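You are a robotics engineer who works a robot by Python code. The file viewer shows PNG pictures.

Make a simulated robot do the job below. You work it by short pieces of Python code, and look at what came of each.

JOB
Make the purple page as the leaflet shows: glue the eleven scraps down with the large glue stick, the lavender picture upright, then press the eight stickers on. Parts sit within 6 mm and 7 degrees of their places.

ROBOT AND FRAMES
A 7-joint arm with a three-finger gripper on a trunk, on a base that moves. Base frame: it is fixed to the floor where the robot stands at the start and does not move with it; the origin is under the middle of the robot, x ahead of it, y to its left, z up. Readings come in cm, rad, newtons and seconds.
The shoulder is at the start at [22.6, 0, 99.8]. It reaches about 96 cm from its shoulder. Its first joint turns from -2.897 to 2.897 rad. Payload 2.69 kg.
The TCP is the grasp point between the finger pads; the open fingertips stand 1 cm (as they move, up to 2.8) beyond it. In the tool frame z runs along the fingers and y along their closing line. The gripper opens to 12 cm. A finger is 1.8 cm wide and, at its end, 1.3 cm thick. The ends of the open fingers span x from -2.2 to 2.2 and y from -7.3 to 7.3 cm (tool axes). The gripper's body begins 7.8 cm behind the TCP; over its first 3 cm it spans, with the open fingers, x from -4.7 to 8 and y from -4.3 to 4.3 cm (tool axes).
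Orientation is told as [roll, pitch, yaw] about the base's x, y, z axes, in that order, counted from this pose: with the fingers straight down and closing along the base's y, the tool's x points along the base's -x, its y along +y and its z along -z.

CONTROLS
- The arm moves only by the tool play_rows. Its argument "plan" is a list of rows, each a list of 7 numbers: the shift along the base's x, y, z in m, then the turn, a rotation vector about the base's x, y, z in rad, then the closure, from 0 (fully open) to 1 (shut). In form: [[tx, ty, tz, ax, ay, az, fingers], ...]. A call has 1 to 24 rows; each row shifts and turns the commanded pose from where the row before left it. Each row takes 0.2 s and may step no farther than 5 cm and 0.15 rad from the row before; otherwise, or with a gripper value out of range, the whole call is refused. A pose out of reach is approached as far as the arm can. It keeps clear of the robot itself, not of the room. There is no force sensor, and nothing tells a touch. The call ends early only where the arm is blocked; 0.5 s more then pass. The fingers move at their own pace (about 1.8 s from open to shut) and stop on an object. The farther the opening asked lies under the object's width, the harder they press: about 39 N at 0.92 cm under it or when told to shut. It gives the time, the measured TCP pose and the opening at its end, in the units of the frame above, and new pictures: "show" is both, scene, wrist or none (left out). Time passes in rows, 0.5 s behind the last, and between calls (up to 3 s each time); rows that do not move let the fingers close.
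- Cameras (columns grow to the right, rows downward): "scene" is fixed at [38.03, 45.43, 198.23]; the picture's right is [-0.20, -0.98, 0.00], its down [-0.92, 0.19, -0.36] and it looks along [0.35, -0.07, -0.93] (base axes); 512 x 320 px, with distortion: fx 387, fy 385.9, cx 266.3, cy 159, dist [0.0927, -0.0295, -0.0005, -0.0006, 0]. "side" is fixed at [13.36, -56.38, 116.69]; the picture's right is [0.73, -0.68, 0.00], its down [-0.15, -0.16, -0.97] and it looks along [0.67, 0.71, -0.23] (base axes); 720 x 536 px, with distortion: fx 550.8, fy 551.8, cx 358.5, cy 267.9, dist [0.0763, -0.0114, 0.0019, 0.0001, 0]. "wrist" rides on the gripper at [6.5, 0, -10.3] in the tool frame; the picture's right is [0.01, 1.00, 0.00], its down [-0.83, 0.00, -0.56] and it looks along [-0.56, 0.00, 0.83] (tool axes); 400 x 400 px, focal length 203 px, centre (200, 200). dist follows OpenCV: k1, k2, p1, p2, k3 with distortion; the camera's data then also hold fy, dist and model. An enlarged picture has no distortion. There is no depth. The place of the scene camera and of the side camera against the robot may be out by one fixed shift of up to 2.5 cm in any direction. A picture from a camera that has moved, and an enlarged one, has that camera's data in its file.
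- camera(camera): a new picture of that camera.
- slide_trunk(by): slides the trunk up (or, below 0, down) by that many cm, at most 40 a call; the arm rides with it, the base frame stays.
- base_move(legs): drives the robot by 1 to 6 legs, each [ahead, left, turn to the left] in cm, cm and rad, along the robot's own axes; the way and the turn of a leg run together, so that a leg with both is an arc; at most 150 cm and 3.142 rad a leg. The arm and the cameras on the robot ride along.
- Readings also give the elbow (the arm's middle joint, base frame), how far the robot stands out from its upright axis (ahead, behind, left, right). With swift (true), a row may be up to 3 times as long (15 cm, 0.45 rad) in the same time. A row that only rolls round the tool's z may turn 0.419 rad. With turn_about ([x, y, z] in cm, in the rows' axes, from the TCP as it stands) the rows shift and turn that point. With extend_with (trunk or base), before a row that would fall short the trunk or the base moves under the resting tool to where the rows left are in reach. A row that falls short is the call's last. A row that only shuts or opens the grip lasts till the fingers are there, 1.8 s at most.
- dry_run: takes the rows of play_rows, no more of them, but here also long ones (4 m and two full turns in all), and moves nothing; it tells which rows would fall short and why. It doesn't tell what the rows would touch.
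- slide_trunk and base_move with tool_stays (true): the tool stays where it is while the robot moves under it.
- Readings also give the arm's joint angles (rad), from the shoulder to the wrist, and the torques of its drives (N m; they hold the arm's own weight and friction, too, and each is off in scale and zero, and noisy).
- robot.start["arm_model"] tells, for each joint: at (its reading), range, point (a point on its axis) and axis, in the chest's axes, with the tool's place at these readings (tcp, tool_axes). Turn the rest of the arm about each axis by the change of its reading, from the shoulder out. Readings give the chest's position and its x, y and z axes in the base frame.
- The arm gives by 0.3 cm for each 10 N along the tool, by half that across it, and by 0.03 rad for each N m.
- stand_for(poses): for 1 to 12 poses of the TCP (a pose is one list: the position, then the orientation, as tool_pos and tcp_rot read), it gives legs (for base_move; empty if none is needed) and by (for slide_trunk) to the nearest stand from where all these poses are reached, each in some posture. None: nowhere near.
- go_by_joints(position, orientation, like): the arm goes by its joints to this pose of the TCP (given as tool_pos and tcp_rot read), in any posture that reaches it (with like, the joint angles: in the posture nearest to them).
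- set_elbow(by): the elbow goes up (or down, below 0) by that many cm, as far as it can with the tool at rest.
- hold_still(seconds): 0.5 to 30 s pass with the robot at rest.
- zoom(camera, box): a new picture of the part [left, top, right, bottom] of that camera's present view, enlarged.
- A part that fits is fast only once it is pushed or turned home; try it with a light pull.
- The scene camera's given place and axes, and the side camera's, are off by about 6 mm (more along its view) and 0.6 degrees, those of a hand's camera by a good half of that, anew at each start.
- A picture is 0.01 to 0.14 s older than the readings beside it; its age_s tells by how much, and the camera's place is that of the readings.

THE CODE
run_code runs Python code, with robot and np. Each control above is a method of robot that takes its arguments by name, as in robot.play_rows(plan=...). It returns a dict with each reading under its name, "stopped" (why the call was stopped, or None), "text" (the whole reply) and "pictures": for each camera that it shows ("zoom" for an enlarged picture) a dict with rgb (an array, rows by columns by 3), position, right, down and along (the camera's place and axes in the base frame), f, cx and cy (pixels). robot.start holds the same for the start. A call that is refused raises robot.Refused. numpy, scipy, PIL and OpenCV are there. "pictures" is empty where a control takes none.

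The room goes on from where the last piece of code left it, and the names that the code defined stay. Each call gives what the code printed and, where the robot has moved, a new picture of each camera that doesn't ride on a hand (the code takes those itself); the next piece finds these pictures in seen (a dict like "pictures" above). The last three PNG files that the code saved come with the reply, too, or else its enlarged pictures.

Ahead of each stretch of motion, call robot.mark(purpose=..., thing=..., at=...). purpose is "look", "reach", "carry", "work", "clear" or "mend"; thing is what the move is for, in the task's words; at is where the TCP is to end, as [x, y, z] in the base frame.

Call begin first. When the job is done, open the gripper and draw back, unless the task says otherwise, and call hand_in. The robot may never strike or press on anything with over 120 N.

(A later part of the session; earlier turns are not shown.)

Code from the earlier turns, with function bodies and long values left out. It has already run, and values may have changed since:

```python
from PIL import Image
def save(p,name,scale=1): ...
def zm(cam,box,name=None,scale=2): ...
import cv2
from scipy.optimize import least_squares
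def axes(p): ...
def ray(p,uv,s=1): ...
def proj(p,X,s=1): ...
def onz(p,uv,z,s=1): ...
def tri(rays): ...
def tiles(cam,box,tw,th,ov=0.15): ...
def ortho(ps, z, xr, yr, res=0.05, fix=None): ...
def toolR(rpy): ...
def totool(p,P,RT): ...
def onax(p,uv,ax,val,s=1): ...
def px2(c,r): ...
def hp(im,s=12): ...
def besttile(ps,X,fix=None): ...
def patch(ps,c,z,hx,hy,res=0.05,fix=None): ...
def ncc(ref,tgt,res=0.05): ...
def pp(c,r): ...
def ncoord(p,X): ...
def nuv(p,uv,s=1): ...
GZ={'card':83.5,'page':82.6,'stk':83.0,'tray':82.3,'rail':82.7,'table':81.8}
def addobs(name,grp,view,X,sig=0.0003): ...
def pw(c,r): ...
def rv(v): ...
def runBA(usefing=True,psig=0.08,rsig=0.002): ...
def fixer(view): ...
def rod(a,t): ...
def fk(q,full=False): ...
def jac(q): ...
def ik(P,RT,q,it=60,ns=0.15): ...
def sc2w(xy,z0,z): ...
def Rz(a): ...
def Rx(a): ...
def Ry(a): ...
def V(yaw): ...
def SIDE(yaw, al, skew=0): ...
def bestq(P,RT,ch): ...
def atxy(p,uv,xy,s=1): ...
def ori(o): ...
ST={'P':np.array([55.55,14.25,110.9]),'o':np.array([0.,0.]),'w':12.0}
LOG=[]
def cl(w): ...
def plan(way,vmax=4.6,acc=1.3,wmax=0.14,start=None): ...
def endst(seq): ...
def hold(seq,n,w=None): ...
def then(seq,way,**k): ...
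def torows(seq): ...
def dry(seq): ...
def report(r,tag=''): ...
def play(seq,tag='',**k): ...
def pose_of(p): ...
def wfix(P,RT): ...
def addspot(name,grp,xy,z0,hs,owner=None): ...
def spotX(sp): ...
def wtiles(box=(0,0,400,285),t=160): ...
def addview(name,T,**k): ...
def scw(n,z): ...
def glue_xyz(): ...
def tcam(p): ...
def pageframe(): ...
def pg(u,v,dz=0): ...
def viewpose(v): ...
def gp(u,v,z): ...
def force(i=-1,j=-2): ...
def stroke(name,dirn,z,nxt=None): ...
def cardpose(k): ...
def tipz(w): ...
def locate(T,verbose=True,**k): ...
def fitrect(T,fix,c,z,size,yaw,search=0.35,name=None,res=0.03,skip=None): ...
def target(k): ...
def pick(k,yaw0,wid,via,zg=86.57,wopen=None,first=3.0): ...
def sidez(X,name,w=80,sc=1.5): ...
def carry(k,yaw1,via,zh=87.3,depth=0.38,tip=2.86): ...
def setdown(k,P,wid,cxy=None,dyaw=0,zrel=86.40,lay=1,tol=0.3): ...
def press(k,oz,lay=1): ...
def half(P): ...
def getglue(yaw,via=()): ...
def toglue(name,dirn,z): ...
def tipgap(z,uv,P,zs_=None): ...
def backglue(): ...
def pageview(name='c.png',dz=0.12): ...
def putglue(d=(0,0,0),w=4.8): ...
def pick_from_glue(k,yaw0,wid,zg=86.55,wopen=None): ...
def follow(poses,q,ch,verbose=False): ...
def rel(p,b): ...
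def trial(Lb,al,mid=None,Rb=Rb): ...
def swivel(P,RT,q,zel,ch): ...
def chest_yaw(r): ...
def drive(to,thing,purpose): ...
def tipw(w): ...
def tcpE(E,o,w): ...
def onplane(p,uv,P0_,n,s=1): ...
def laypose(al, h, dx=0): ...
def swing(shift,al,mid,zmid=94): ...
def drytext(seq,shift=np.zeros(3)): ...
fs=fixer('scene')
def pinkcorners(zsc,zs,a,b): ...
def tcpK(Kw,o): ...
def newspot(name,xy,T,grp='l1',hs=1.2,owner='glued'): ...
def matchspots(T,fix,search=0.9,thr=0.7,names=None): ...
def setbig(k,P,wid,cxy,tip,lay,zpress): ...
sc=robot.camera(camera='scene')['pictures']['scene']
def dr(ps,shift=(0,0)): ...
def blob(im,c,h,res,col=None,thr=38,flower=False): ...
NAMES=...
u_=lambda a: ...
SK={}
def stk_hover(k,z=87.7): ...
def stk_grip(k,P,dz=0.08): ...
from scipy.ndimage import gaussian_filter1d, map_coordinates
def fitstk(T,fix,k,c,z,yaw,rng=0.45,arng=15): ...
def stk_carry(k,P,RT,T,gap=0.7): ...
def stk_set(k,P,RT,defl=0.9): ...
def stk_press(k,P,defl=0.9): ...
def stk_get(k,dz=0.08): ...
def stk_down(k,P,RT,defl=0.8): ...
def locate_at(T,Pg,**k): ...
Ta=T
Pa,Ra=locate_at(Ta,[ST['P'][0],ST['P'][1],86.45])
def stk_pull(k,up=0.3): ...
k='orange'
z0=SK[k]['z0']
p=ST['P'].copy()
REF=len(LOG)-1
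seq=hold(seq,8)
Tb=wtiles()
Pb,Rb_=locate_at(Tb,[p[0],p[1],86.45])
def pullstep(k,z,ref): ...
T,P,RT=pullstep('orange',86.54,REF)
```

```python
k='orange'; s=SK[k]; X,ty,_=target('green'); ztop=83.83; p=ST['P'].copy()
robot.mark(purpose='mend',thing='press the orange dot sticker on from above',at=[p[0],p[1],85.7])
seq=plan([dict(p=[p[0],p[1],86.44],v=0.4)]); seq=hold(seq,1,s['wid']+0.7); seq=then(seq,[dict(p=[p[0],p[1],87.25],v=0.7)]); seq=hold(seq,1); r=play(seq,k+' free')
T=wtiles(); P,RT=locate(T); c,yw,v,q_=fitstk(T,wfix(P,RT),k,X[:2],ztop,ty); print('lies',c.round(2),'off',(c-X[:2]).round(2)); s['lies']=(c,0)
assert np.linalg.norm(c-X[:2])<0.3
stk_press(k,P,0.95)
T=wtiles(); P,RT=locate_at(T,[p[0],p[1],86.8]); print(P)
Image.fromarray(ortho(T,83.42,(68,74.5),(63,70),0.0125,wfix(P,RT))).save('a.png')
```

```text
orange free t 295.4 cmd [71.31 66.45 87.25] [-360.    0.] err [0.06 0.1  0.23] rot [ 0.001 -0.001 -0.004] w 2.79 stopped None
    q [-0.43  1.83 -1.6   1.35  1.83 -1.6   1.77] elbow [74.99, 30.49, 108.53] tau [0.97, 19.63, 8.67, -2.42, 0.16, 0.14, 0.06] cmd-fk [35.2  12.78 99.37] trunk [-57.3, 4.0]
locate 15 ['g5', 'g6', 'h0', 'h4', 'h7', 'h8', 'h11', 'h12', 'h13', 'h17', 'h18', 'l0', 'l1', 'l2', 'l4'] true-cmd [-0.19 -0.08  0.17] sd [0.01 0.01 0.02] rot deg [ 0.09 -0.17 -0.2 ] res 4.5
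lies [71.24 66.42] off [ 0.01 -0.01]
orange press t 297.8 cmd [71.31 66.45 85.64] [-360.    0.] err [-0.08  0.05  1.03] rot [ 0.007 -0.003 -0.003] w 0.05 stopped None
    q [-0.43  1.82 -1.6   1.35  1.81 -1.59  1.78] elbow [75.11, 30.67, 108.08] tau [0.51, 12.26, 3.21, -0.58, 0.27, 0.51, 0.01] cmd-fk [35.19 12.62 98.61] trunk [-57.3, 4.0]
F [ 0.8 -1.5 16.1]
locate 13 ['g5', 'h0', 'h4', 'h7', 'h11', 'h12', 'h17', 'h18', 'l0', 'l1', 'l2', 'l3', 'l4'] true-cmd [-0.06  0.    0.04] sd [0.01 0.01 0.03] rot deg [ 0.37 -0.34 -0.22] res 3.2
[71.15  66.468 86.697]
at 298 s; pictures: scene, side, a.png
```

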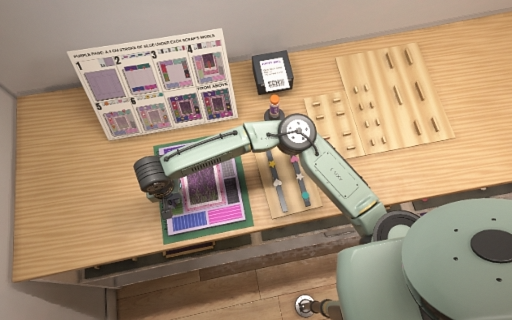

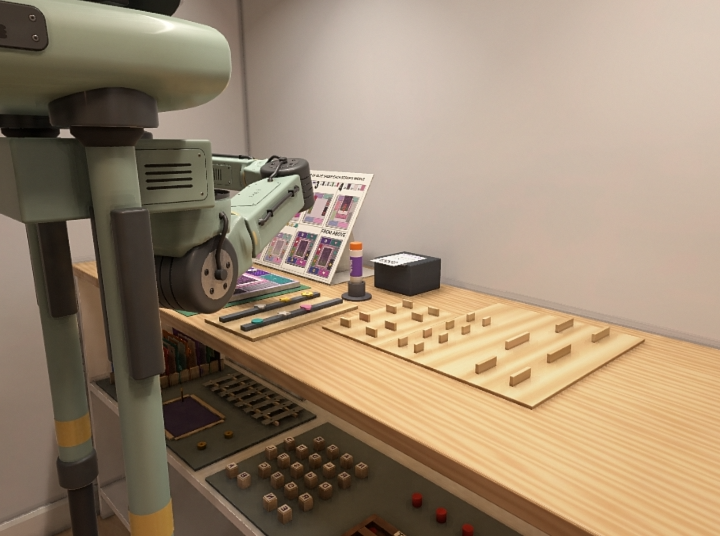

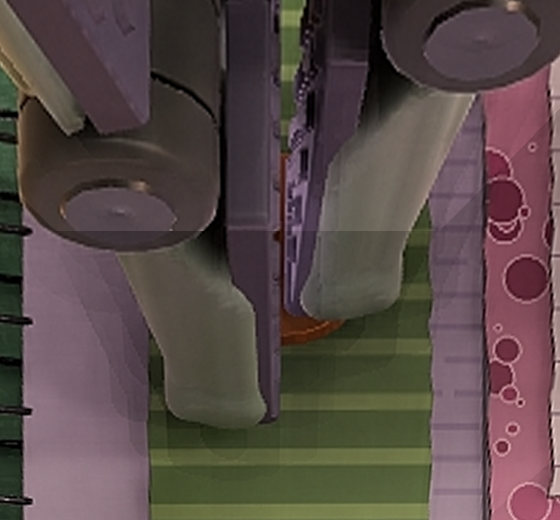

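```python
p=ST['P'].copy()
robot.mark(purpose='work',thing='light pull on the orange dot sticker',at=[p[0]+0.04,p[1],86.55])
seq=plan([dict(p=[p[0],p[1],87.2],v=0.8)]); seq=hold(seq,1,2.9); seq=then(seq,[dict(p=[p[0]+0.04,p[1],86.52],v=0.5)]); r=play(seq,'orange around')
T=wtiles(); P,RT=locate(T); c,yw,v,q_=fitstk(T,wfix(P,RT),'orange',s['lies'][0],83.83,0); print(P.round(2),c.round(3),'in tool',(RT.T@(np.r_[c,83.83]-P)).round(2))
Image.fromarray(ortho(T,83.42,(68,74.5),(63,70),0.0125,wfix(P,RT))).save('a.png')
```

```text
orange around t 299.6 cmd [71.35 66.45 86.52] [-360.    0.] err [0.1  0.26 0.38] rot [ 0.004 -0.001 -0.004] w 2.87 stopped None
    q [-0.44  1.83 -1.61  1.35  1.82 -1.59  1.77] elbow [74.94, 30.44, 108.86] tau [1.18, 16.23, 6.6, -1.05, 0.1, 0.16, 0.13] cmd-fk [35.27 12.61 99.36] trunk [-57.3, 4.0]
locate 10 ['g5', 'g6', 'g9', 'h0', 'h11', 'h12', 'l0', 'l1', 'l2', 'l4'] true-cmd [-0.19  0.11  0.42] sd [0.02 0.02 0.03] rot deg [ 0.25 -0.1  -0.13] res 3.7
[71.17 66.56 86.94] [71.679 65.947] in tool [-0.51 -0.63  3.11]
at 300 s; pictures: scene, side, a.png
```

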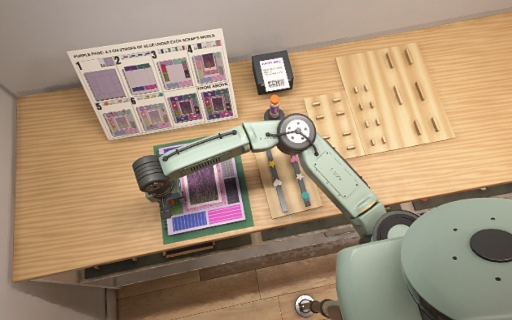

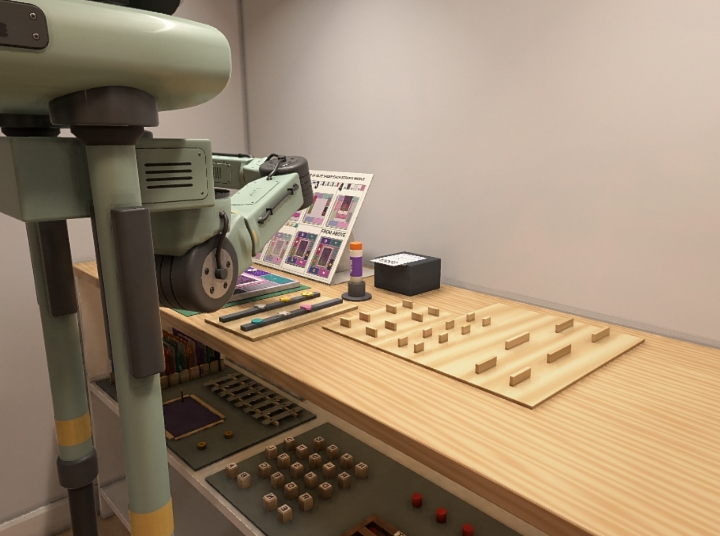

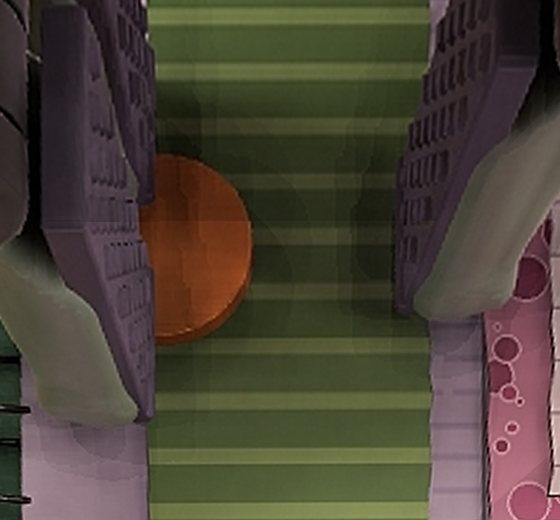

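```python
sv=ST['P'].copy(); ST['P']=np.array([71.31,66.45,85.64]); print([round(q[0][2],2) for q in plan([dict(p=[71.31,66.45,87.2],v=0.8)])]); ST['P']=sv
print([round(q[0][2],2) for q in plan([dict(p=[71.35,66.45,86.52],v=0.5)],start=dict(P=np.array([71.31,66.45,87.2]),o=ST['o'],w=2.9))])
print(force(-1,-3))
zm('scene',[62,22,160,83],'a.png',2.2); zm('scene',[140,18,238,79],'b.png',2.2); zm('scene',[240,50,310,98],'c.png',2.0)
```

```text
[np.float64(86.15), np.float64(86.73), np.float64(87.2)]
[np.float64(86.85), np.float64(86.52)]
[ 0.036 -0.077  7.043]
at 300 s; pictures: a.png, b.png, c.png
```

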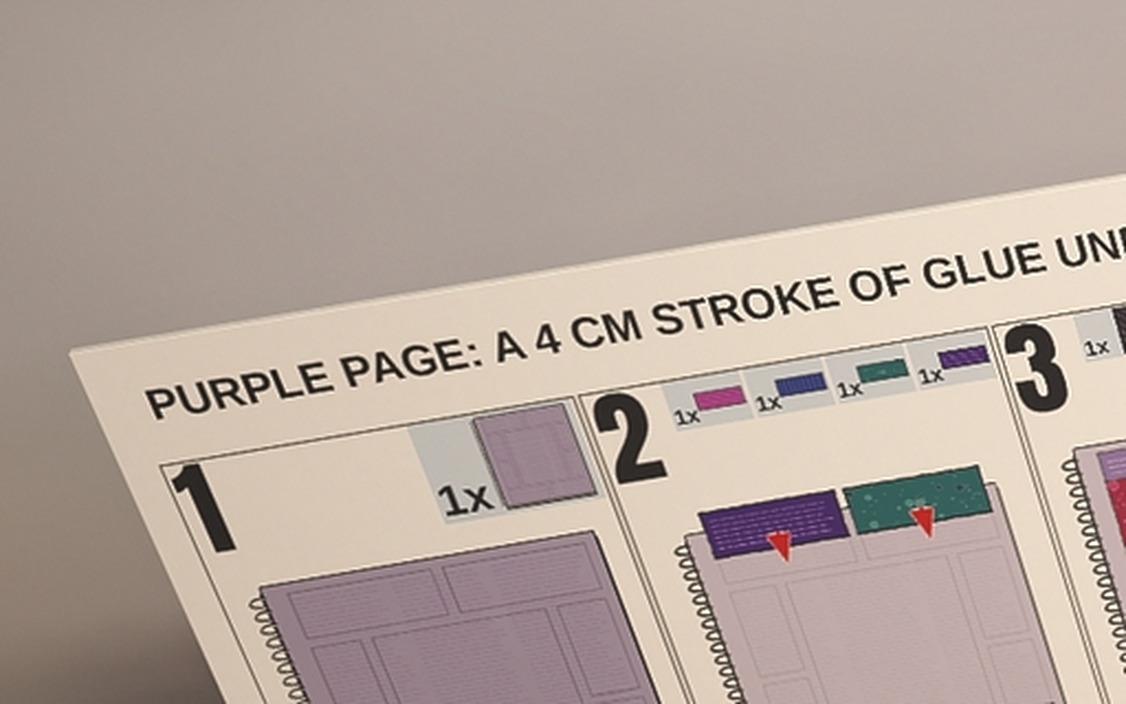

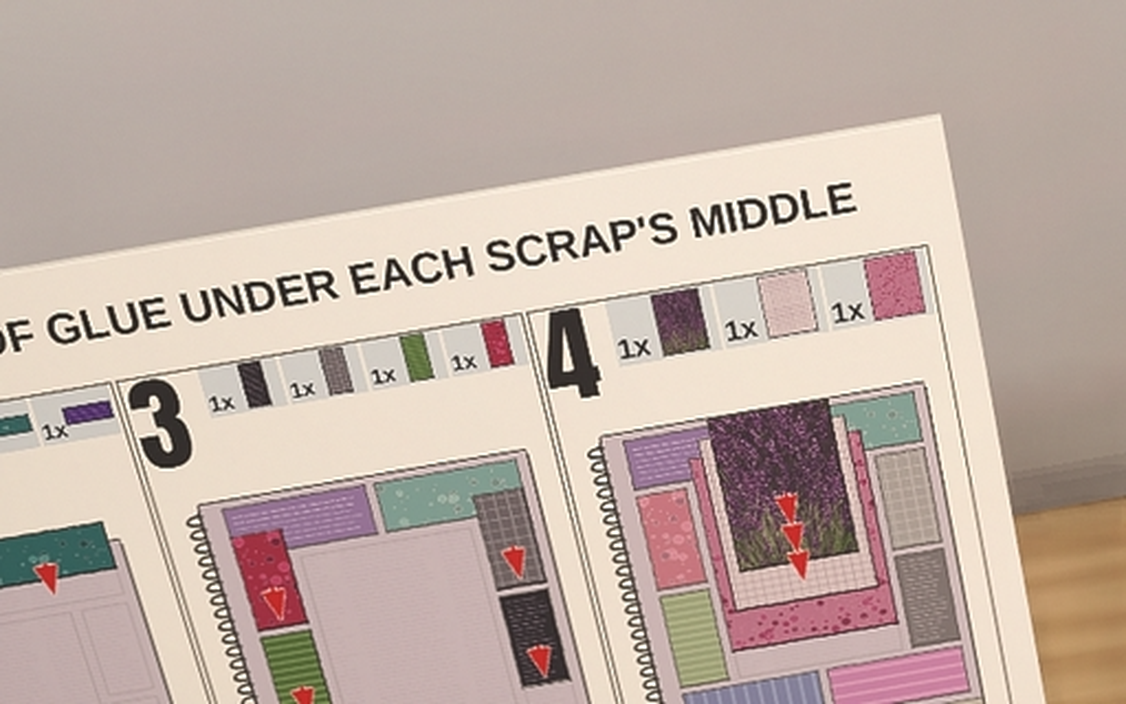

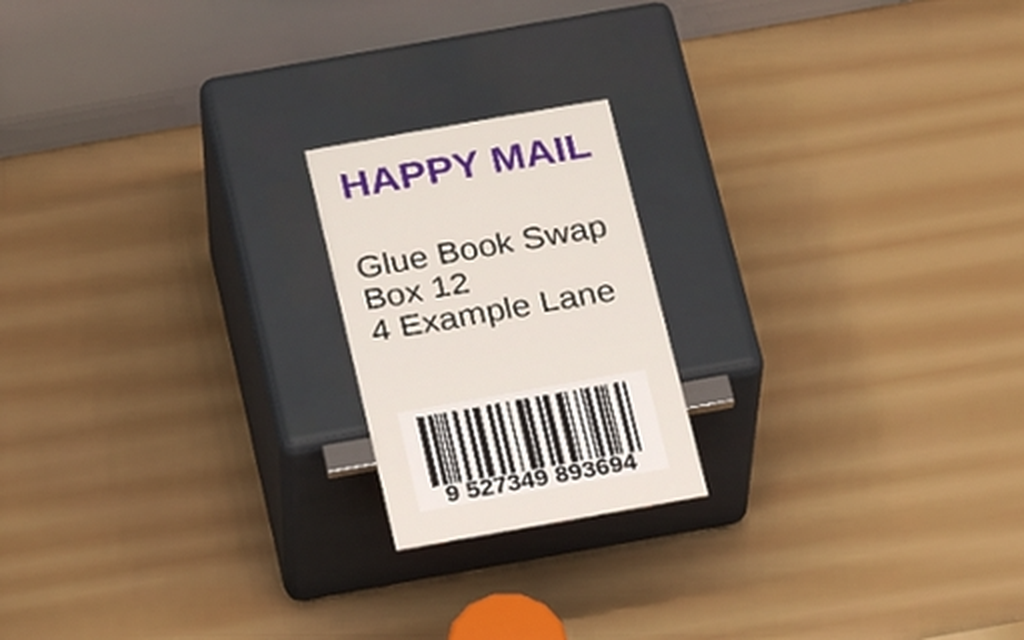

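```python
c,yw,v,q_=fitstk(T,wfix(P,RT),'orange',[71.24,67.93],83.83,0,rng=0.2); print(c)
p=ST['P'].copy(); g=np.array([71.24+0.13,67.93+0.0])
robot.mark(purpose='mend',thing='orange dot sticker',at=[*map(float,g),86.6])
seq=plan([dict(p=[p[0],p[1],87.7],v=0.8,r=0.4),dict(p=[*g,87.7],v=0.9,r=0.3),dict(p=[*g,87.15],v=0.5)]); r=play(seq,'orange above')
T=wtiles(); P,RT=locate(T); c,yw,v,q_=fitstk(T,wfix(P,RT),'orange',[71.24,67.93],83.83,0); print(P.round(2),c.round(3),'in tool',(RT.T@(np.r_[c,83.83]-P)).round(2))
Image.fromarray(ortho(T,83.42,(68,74.5),(64,72),0.0125,wfix(P,RT))).save('a.png')
```

```text
[71.232 67.934]
orange above t 300.8 cmd [71.37 67.93 87.15] [-360.    0.] err [-0.11  0.12  0.17] rot [ 0.     0.002 -0.005] w 2.87 stopped None
    q [-0.48  1.82 -1.6   1.27  1.82 -1.61  1.75] elbow [74.07, 31.92, 108.58] tau [1.72, 19.98, 8.64, -1.82, -0.05, 0.22, 0.11] cmd-fk [35.3  12.7  99.71] trunk [-57.3, 4.0]
locate 14 ['g5', 'g6', 'g9', 'h0', 'h4', 'h9', 'h11', 'h12', 'h17', 'h18', 'l1', 'l2', 'l3', 'l4'] true-cmd [-0.23  0.04  0.04] sd [0.01 0.01 0.02] rot deg [ 0.08 -0.09 -0.1 ] res 3.0
[71.14 67.97 87.19] [71.677 67.46 ] in tool [-0.53 -0.52  3.36]
at 301 s; pictures: scene, side, a.png
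```

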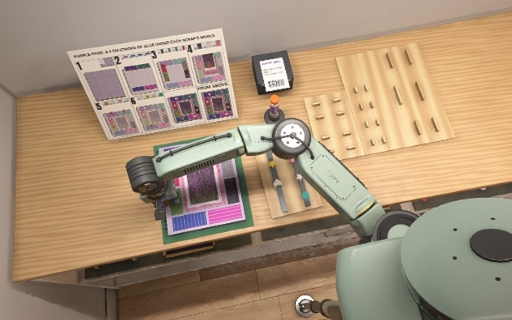

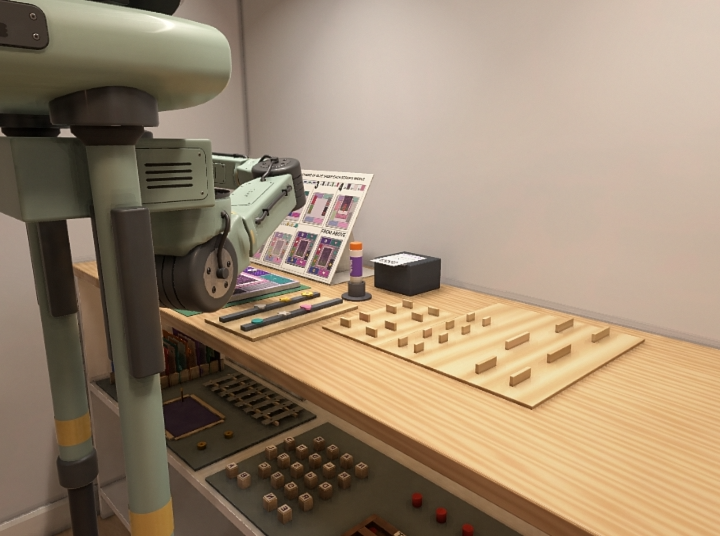

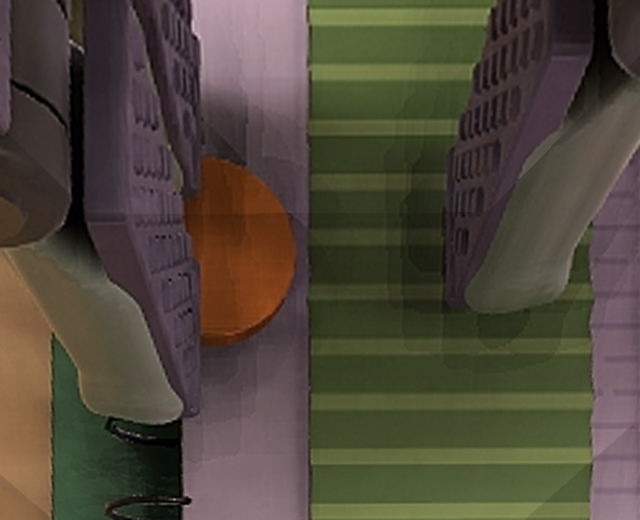

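```python
sv=ST['P'].copy(); ST['P']=np.array([71.35,66.45,86.52]); print([q[0].round(2) for q in plan([dict(p=[71.35,66.45,87.7],v=0.8,r=0.4),dict(p=[*g,87.7],v=0.9,r=0.3),dict(p=[*g,87.15],v=0.5)])]); ST['P']=sv
Tc,Pc,Rc=T,P,RT
zm('wrist',[180,130,260,210],'a.png',2.2)
uv=proj(fs(sc),np.array([71.2,69.4,83.8])); print(uv); zm('scene',[int(uv[0]-24),int(uv[1]-15),int(uv[0]+24),int(uv[1]+15)],'b.png',2)
save(robot.camera(camera='wrist')['pictures']['wrist'],'c.png',2)
```

```text
[array([71.35, 66.45, 87.21]), array([71.36, 66.95, 87.7 ]), array([71.37, 67.8 , 87.67]), array([71.37, 67.93, 87.15])]
[165.609 203.242]
at 301 s; pictures: a.png, b.png, c.png
```

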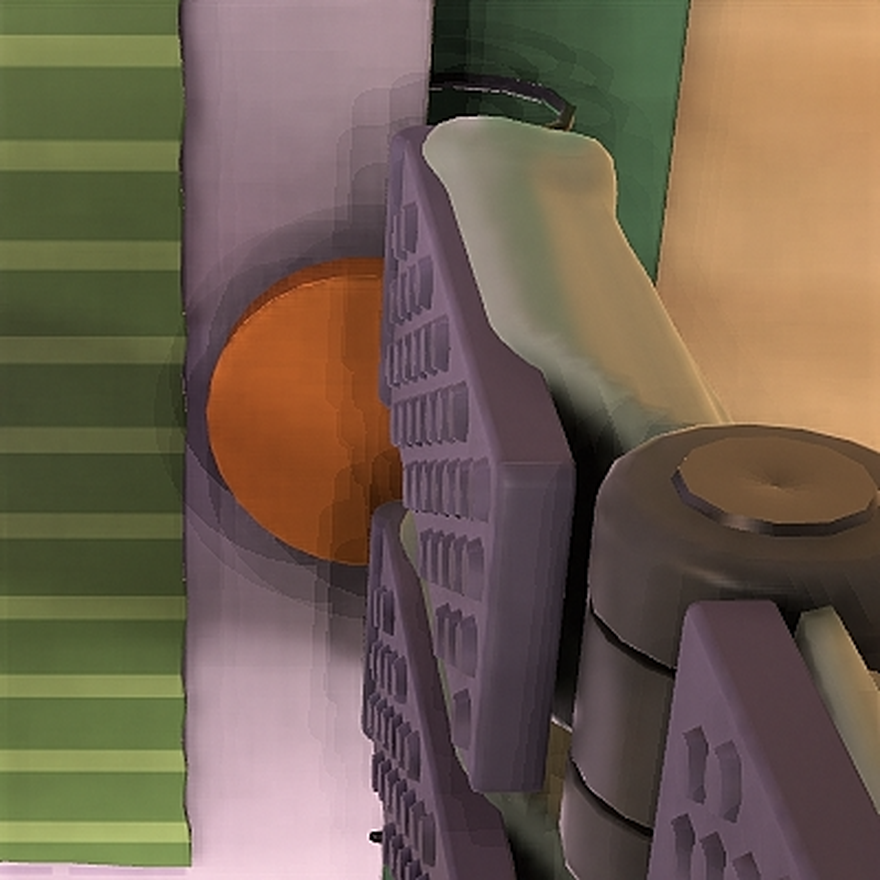

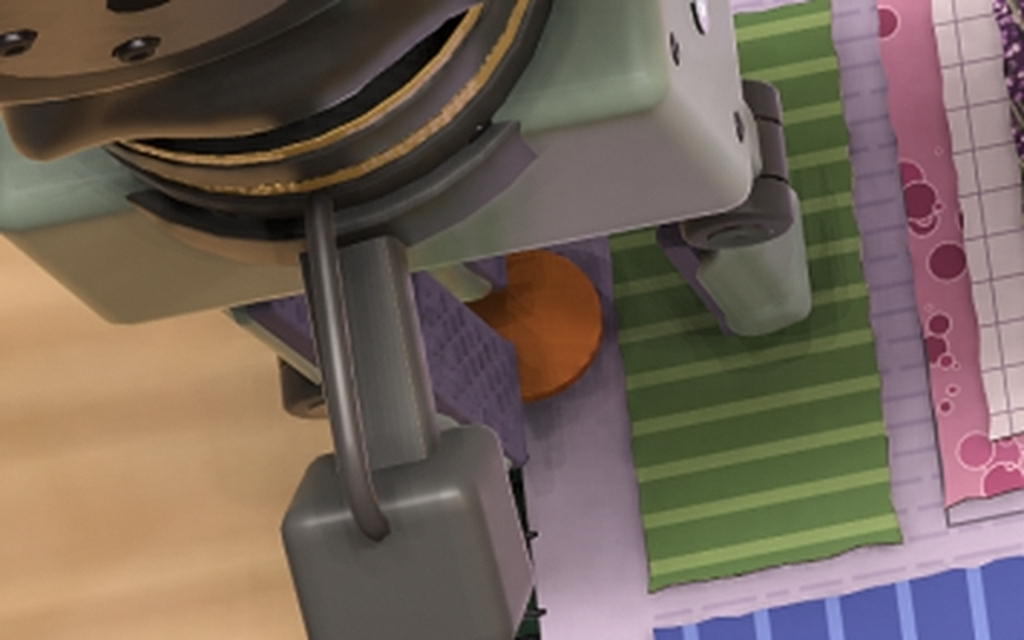

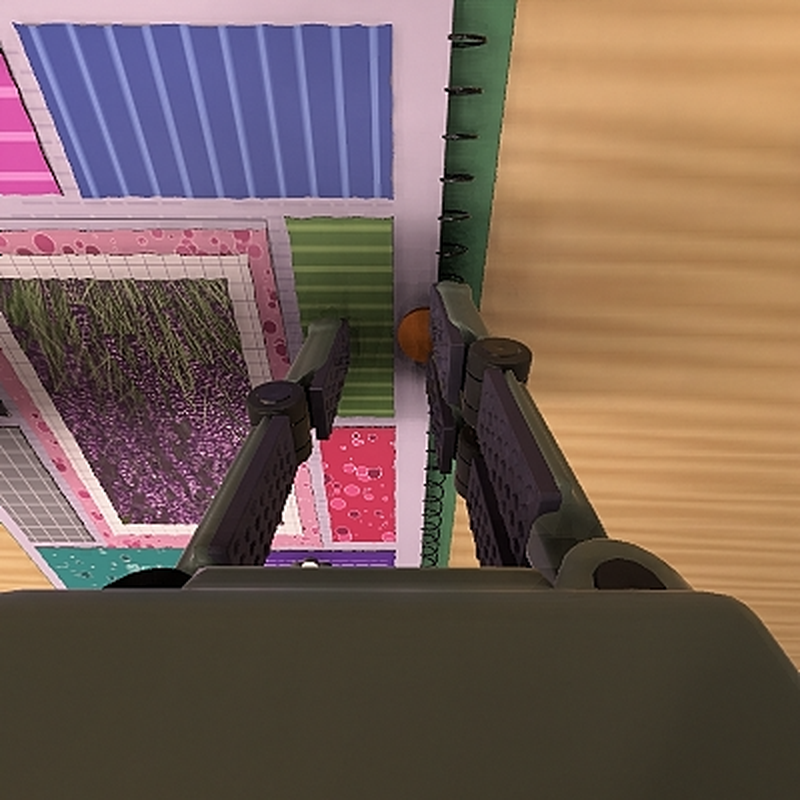

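```python
zs=zm('scene',[int(uv[0]-40),int(uv[1]-25),int(uv[0]+40),int(uv[1]+25)]); zw=zm('wrist',[180,130,260,210])
def arcfit(ps,fix,z,c=(71.24,69.4),angs=np.arange(-150,-10,3)):
    h=2.0; res=0.01; im=patch(ps,np.array(c),z,h,h,res,fix).astype(np.float32); f=cv2.GaussianBlur(im,(0,0),1.5); o=(f[...,0]-f[...,2])/(f[...,0]+f[...,2]+1)
    E=[]
    for a in angs:
        rr=np.arange(0.6,1.6,0.005); X=np.array(c)+rr[:,None]*u_(a); pr=map_coordinates(o,[(c[0]+h-X[:,0])/res-.5,(c[1]+h-X[:,1])/res-.5],order=1)
        i=np.argmin(pr[6:]-pr[:-6])+3; E.append(X[i])
    E=np.array(E); s=least_squares(lambda x:(np.linalg.norm(E-x[:2],axis=1)-x[2])/0.01,[*c,1.1],loss='cauchy'); s2=least_squares(lambda x:(np.linalg.norm(E-x[:2],axis=1)-1.1)/0.01,[*c],loss='cauchy')
    return s.x.round(3),s2.x.round(3),im.astype(np.uint8)
ims=[]
for z in (83.7,84.1):
    a=arcfit([zw],wfix(Pc,Rc),z,angs=np.arange(-95,-10,2)); b=arcfit([zs],fs,z,angs=np.arange(-95,-10,2)); print(z,'wrist',a[:2],'scene',b[:2]); ims.append(np.hstack([a[2][:400,:400],b[2][:400,:400]]))
Image.fromarray(np.vstack(ims)).save('a.png')
print(LOG[-1][2])
```

```text
83.7 wrist (array([71.143, 69.552,  1.268]), array([71.226, 69.395])) scene (array([71.21 , 69.366,  1.076]), array([71.195, 69.387]))
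84.1 wrist (array([70.924, 69.541,  1.27 ]), array([71.051, 69.409])) scene (array([71.101, 69.261,  1.054]), array([71.062, 69.294]))
{'stopped': None, 'time_s': 300.8, 'tool_pos': [71.26, 68.05, 87.32], 'tcp_rot': [0.0, 0.002, -0.005], 'gripper_width': 2.87, 'joint angles': [-0.482, 1.817, -1.604, 1.274, 1.815, -1.613, 1.751], 'joint torques': [1.72, 19.98, 8.64, -1.82, -0.05, 0.22, 0.11], 'elbow': [74.07, 31.92, 108.58], "joints allow a turn about the tool's z of": [1.222, -4.712], 'trunk travel left (down, up)': [-57.3, 4.0], 'robot x, y, heading': [22.04, 12.96, -0.011], 'stands out': [59.0, 30.6, 59.5, 30.6], 'chest position': [34.83, 13.2, 99.64], 'chest axes': [[1.0, -0.0085, -0.0001], [0.0085, 1.0, -0.0001], [0.0001, 0.0001, 1.0]]}
at 301 s; pictures: a.png
```

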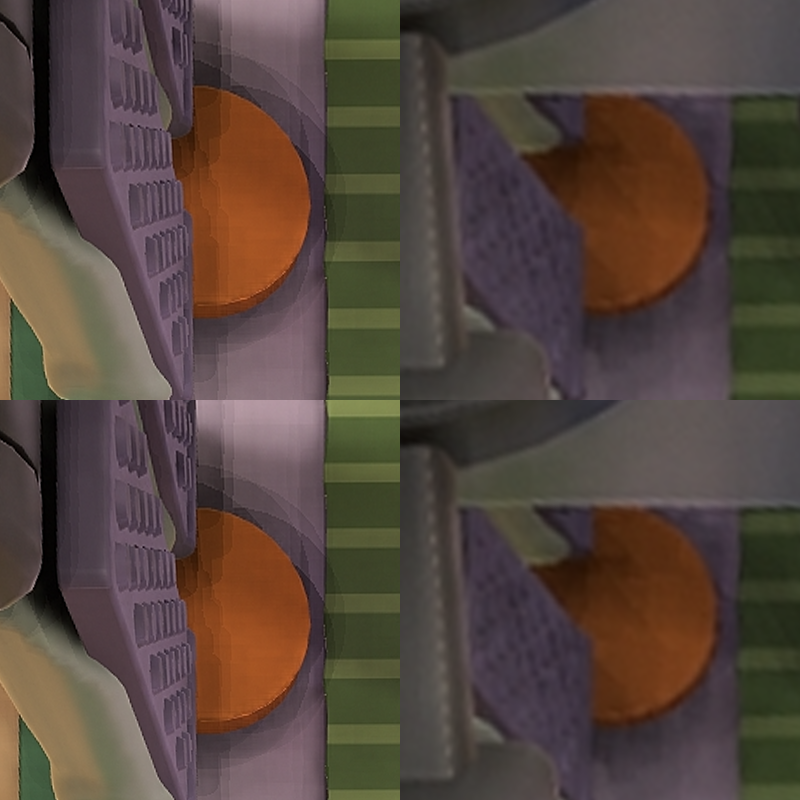

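```python
p=ST['P'].copy()
robot.mark(purpose='mend',thing='orange dot sticker',at=[71.35,69.36,86.5])
r=play(plan([dict(p=[p[0],p[1],88.1],v=0.5)]),'orange rise')
T=wtiles(); P,RT=locate(T); zw=zm('wrist',[180,110,260,190]); zs=zm('scene',[int(uv[0]-40),int(uv[1]-25),int(uv[0]+40),int(uv[1]+25)])
a=arcfit([zw],wfix(P,RT),83.7,angs=np.arange(-95,-10,2)); b=arcfit([zs],fs,83.7,angs=np.arange(-95,-10,2)); print(P,a[:2],b[:2])
Image.fromarray(np.hstack([a[2][:400,:400],b[2][:400,:400]])).save('a.png')
```

```text
orange rise t 301.5 cmd [71.37 67.93 88.1 ] [-360.    0.] err [0.06 0.11 0.01] rot [ 0.002 -0.    -0.005] w 2.87 stopped None
    q [-0.48  1.83 -1.59  1.26  1.82 -1.63  1.74] elbow [74.07, 32.23, 108.71] tau [0.9, 20.42, 8.55, -1.98, 0.13, 0.01, 0.05] cmd-fk [35.15 12.71 99.66] trunk [-57.3, 4.0]
locate 16 ['g5', 'g6', 'h0', 'h4', 'h7', 'h9', 'h11', 'h12', 'h13', 'h17', 'h18', 'l0', 'l1', 'l2', 'l3', 'l4'] true-cmd [-0.13  0.02  0.03] sd [0.01 0.01 0.02] rot deg [ 0.05 -0.14 -0.21] res 3.0
[71.241 67.949 88.128] (array([71.66 , 69.516,  1.229]), array([71.69 , 69.381])) (array([71.493, 69.596,  1.162]), array([71.518, 69.534]))
at 303 s; pictures: scene, side, a.png
```

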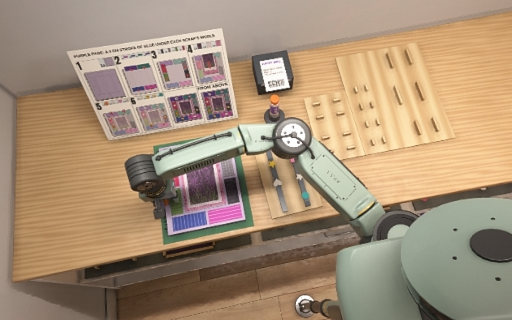

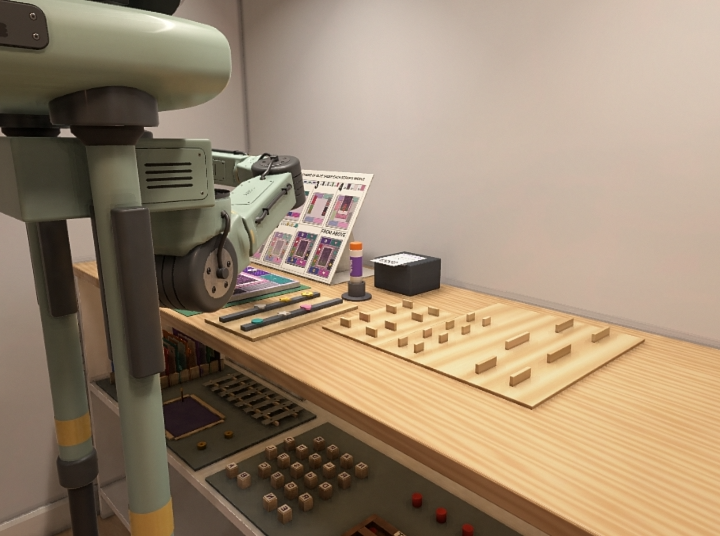

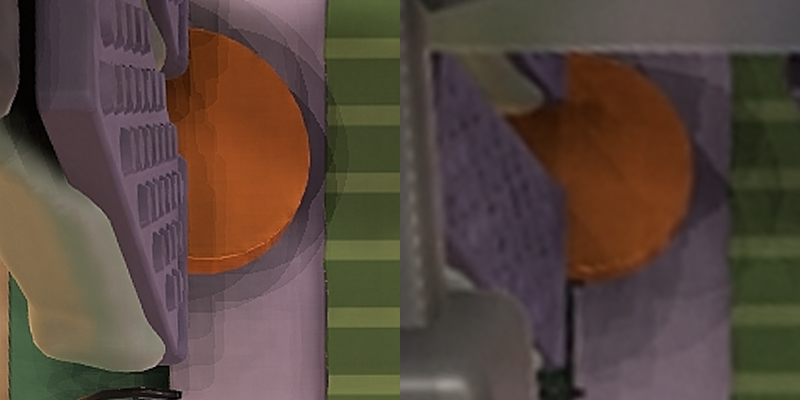

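```python
zw=zm('wrist',[180,110,260,190],'b.png',2); zs=zm('scene',[int(uv[0]-40),int(uv[1]-25),int(uv[0]+40),int(uv[1]+25)])
a=arcfit([zw],wfix(P,RT),83.7,angs=np.arange(-95,-10,2)); b=arcfit([zs],fs,83.7,angs=np.arange(-95,-10,2)); print(P,a[:2],b[:2])
Image.fromarray(np.hstack([a[2][:400,:400],b[2][:400,:400]])).save('a.png')
```

```text
[71.241 67.949 88.128] (array([71.66 , 69.515,  1.228]), array([71.691, 69.381])) (array([71.481, 69.596,  1.161]), array([71.504, 69.534]))
at 303 s; pictures: b.png, a.png
```

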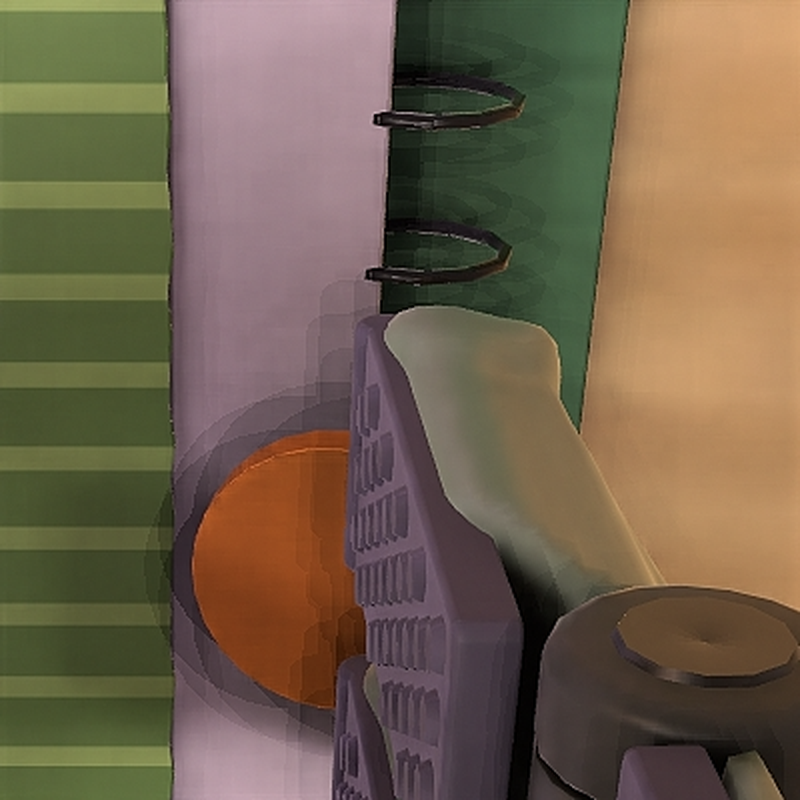

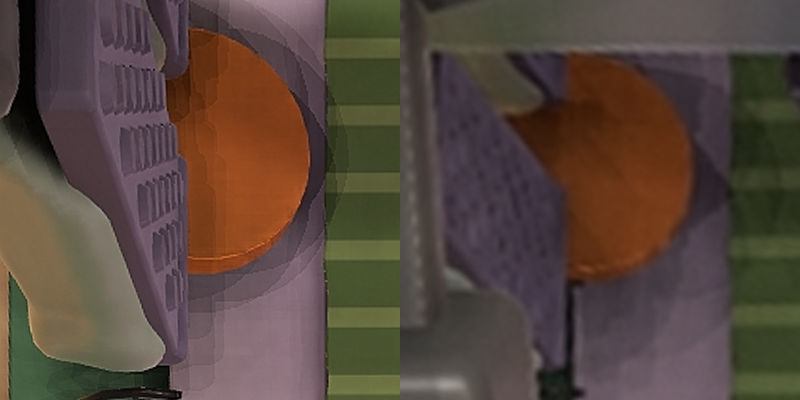

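```python
p=ST['P'].copy(); q_=p+[-0.02,-2.89,0]; REF=len(LOG)-1
robot.mark(purpose='mend',thing='press the orange dot sticker on',at=[float(q_[0]),float(q_[1]),85.9])
seq=plan([dict(p=q_,v=0.9,r=0.4),dict(p=[q_[0],q_[1],87.3],v=0.5),dict(p=[q_[0],q_[1],85.9],v=0.4)]); seq=hold(seq,6)
r=play(seq,'orange press3'); print('F',force().round(1))
T=wtiles(); P,RT=locate_at(T,[q_[0],q_[1],86.9]); zw=zm('wrist',[180,110,260,190],'b.png',2)
a=arcfit([zw],wfix(P,RT),83.83,c=(71.24,66.44),angs=np.arange(-95,-10,2)); print(P,a[:2])
Image.fromarray(ortho(T,83.42,(68,74.5),(62,70),0.0125,wfix(P,RT))).save('a.png')
```

```text
orange press3 t 306.3 cmd [71.35 65.04 85.9 ] [-360.    0.] err [0.08 0.11 1.09] rot [ 0.018 -0.004 -0.004] w 2.89 stopped None
    q [-0.38  1.82 -1.59  1.42  1.82 -1.58  1.8 ] elbow [75.94, 29.32, 108.7] tau [1.02, 12.5, 2.97, -0.16, 0.26, -0.45, 0.07] cmd-fk [35.07 12.57 98.85] trunk [-57.3, 4.0]
F [ 0.3  1.7 16.3]
locate 12 ['g5', 'h0', 'h4', 'h7', 'h8', 'h11', 'h12', 'h18', 'l0', 'l1', 'l2', 'l4'] true-cmd [-0.05  0.    0.05] sd [0.01 0.01 0.03] rot deg [ 0.95 -0.28 -0.22] res 3.0
[71.248 65.138 86.842] (array([71.308, 66.449,  1.144]), array([71.336, 66.411]))
at 306 s; pictures: scene, side, b.png, a.png
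```

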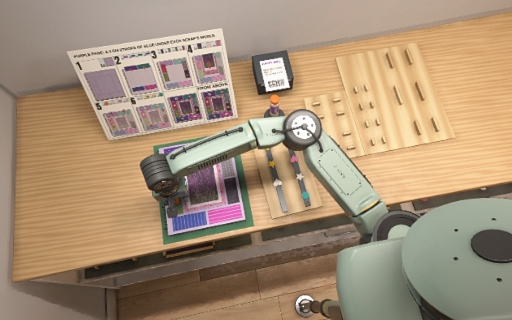

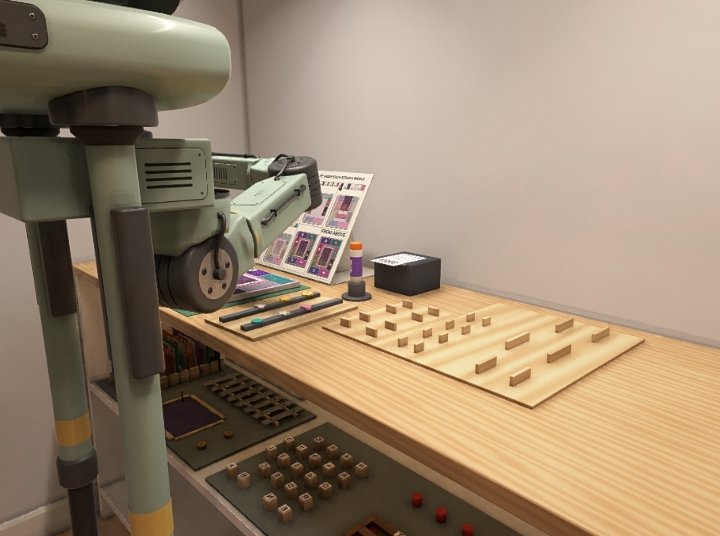

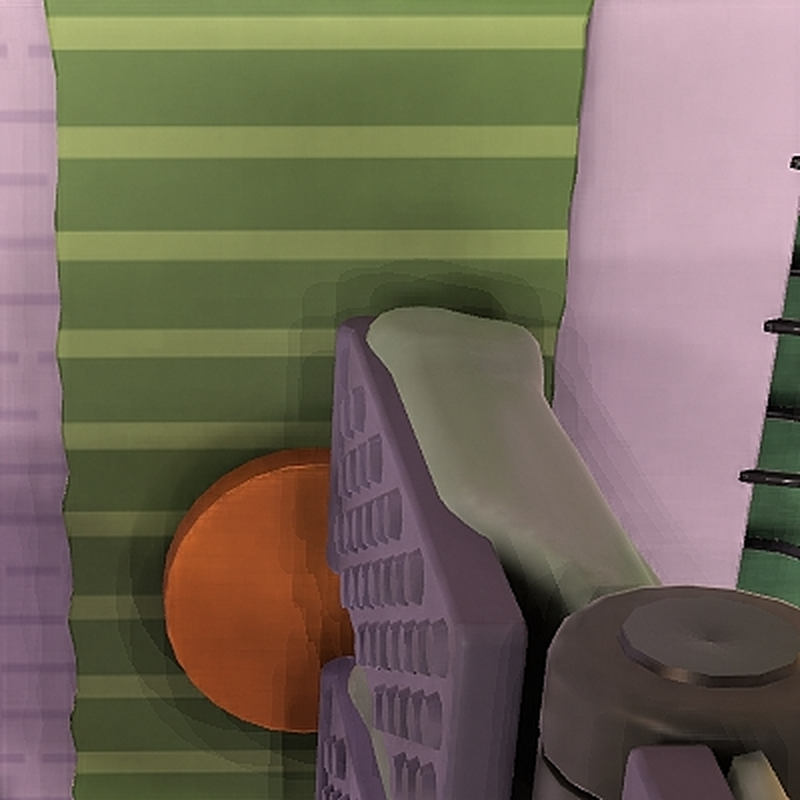

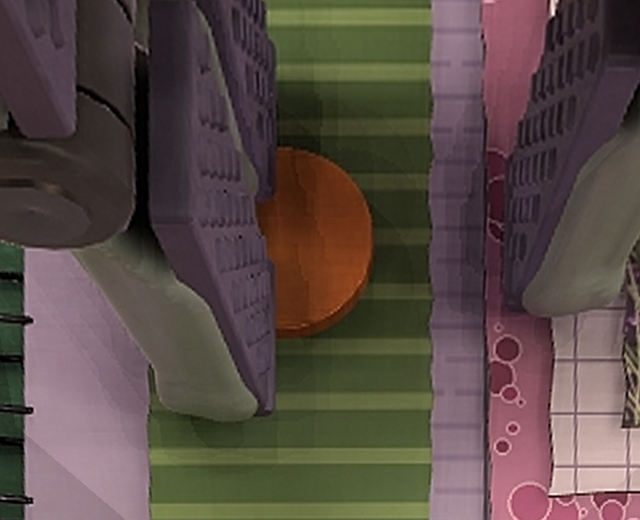

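```python
p=ST['P'].copy()
robot.mark(purpose='clear',thing='orange dot sticker',at=[float(p[0]),float(p[1]),88.2])
r=play(plan([dict(p=[p[0],p[1],88.2],v=0.7)]),'orange off')
T=wtiles(); P,RT=locate(T); zw=zm('wrist',[180,110,260,190],'b.png',2); zs=zm('scene',[int(uv[0]-30),int(uv[1]-25),int(uv[0]+50),int(uv[1]+25)])
a=arcfit([zw],wfix(P,RT),83.83,c=(71.33,66.44),angs=np.arange(-95,-10,2)); b=arcfit([zs],fs,83.83,c=(71.33,66.44),angs=np.arange(-95,-10,2)); print(P,a[:2],b[:2])
Image.fromarray(np.hstack([a[2][:400,:400],b[2][:400,:400]])).save('a.png')
```

```text
orange off t 307.5 cmd [71.35 65.04 88.2 ] [-360.    0.] err [0.   0.12 0.16] rot [ 0.002 -0.002 -0.002] w 2.9 stopped None
    q [-0.39  1.85 -1.58  1.4   1.85 -1.61  1.78] elbow [75.11, 29.21, 109.73] tau [1.31, 19.29, 9.27, -2.82, 0.05, 0.06, 0.06] cmd-fk [35.19 12.74 99.5 ] trunk [-57.3, 4.0]
locate 16 ['g5', 'g7', 'g10', 'h0', 'h4', 'h6', 'h7', 'h8', 'h11', 'h12', 'h13', 'h17', 'h18', 'l0', 'l1', 'l2'] true-cmd [-0.17 -0.03  0.08] sd [0.01 0.01 0.02] rot deg [ 0.04 -0.16 -0.21] res 6.7
[71.179 65.013 88.283] (array([71.624, 66.674,  1.317]), array([71.692, 66.453])) (array([71.479, 66.756,  1.271]), array([71.558, 66.591]))
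at 312 s; pictures: scene, side, b.png, a.png
```

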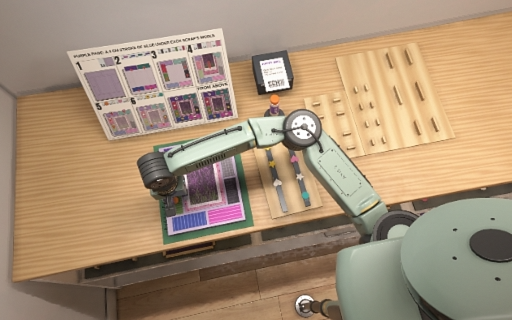

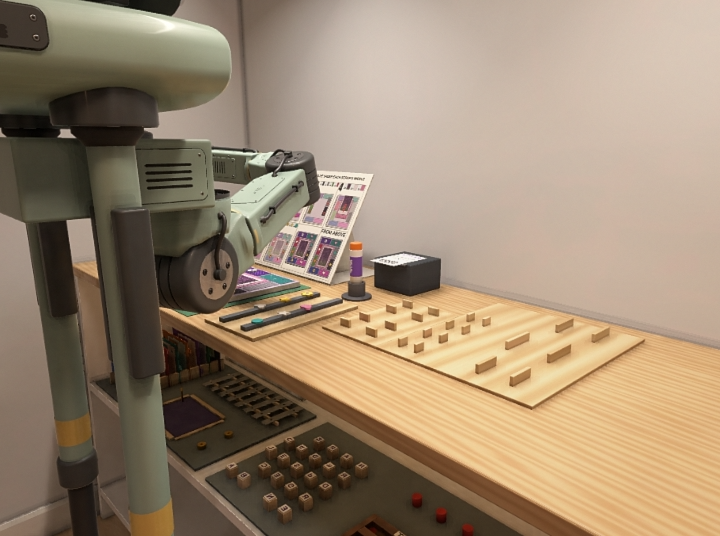

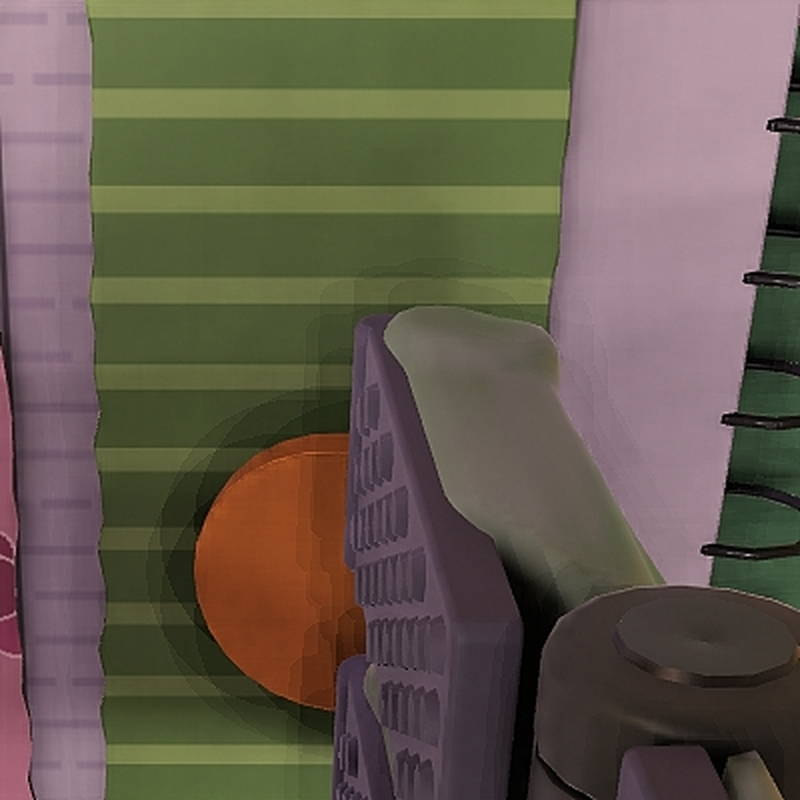

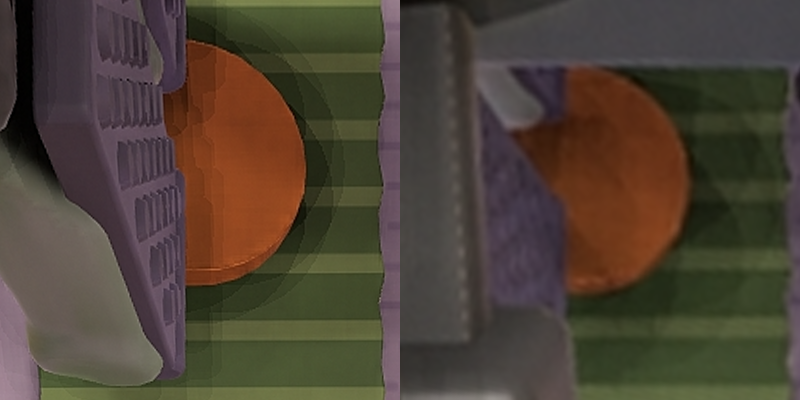

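```python
reach=lambda w:3.07-(6.3-np.sqrt(6.3**2-((w-3.2)/2)**2))
p=ST['P'].copy(); x0=p[0]-0.03; y0=p[1]+0.04+2.9/2
robot.mark(purpose='mend',thing='free the orange dot sticker from the fingers',at=[float(x0),float(y0-3.5),88.2])
seq=plan([dict(p=[x0,y0-1.45,87.02],v=0.6)]); seq=hold(seq,1)
for w in np.arange(3.5,7.2,0.6): seq.append((np.array([x0,y0-w/2,87.02-3.06+reach(w)]),ST['o'].copy(),float(w)))
seq=hold(seq,3); e=seq[-1][0]; seq=then(seq,[dict(p=e+[0,0,1.3],v=0.6)])
r=play(seq,'orange open')
T=wtiles(); P,RT=locate(T); zs=zm('scene',[int(uv[0]-30),int(uv[1]-25),int(uv[0]+50),int(uv[1]+25)])
a=arcfit(T,wfix(P,RT),83.83,c=(71.33,66.44),angs=np.arange(-95,-10,2)); b=arcfit([zs],fs,83.83,c=(71.33,66.44),angs=np.arange(-95,-10,2)); print(P,a[:2],b[:2])
Image.fromarray(np.hstack([a[2][:400,:400],b[2][:400,:400]])).save('a.png'); save(robot.camera(camera='wrist')['pictures']['wrist'],'c.png',2)
```

```text
orange open t 316.1 cmd [71.32 62.98 88.02] [-360.    0.] err [0.01 0.06 0.15] rot [ 0.005 -0.003  0.002] w 7.08 stopped None
    q [-0.33  1.86 -1.57  1.48  1.86 -1.59  1.8 ] elbow [76.42, 27.43, 109.63] tau [1.66, 17.91, 9.09, -2.34, 0.15, 0.08, 0.06] cmd-fk [35.1  12.78 99.24] trunk [-57.3, 4.0]
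locate 18 ['g5', 'g6', 'g7', 'h0', 'h4', 'h6', 'h7', 'h8', 'h10', 'h11', 'h12', 'h17', 'h18', 'l0', 'l1', 'l3', 'l4', 'l5'] true-cmd [-0.08 -0.07  0.11] sd [0.01 0.01 0.02] rot deg [ 0.17 -0.12  0.13] res 4.0
[71.243 62.906 88.128] (array([71.734, 66.834,  1.338]), array([71.785, 66.588])) (array([71.334, 67.009,  1.182]), array([71.367, 66.928]))
at 321 s; pictures: scene, side, a.png, c.png
```

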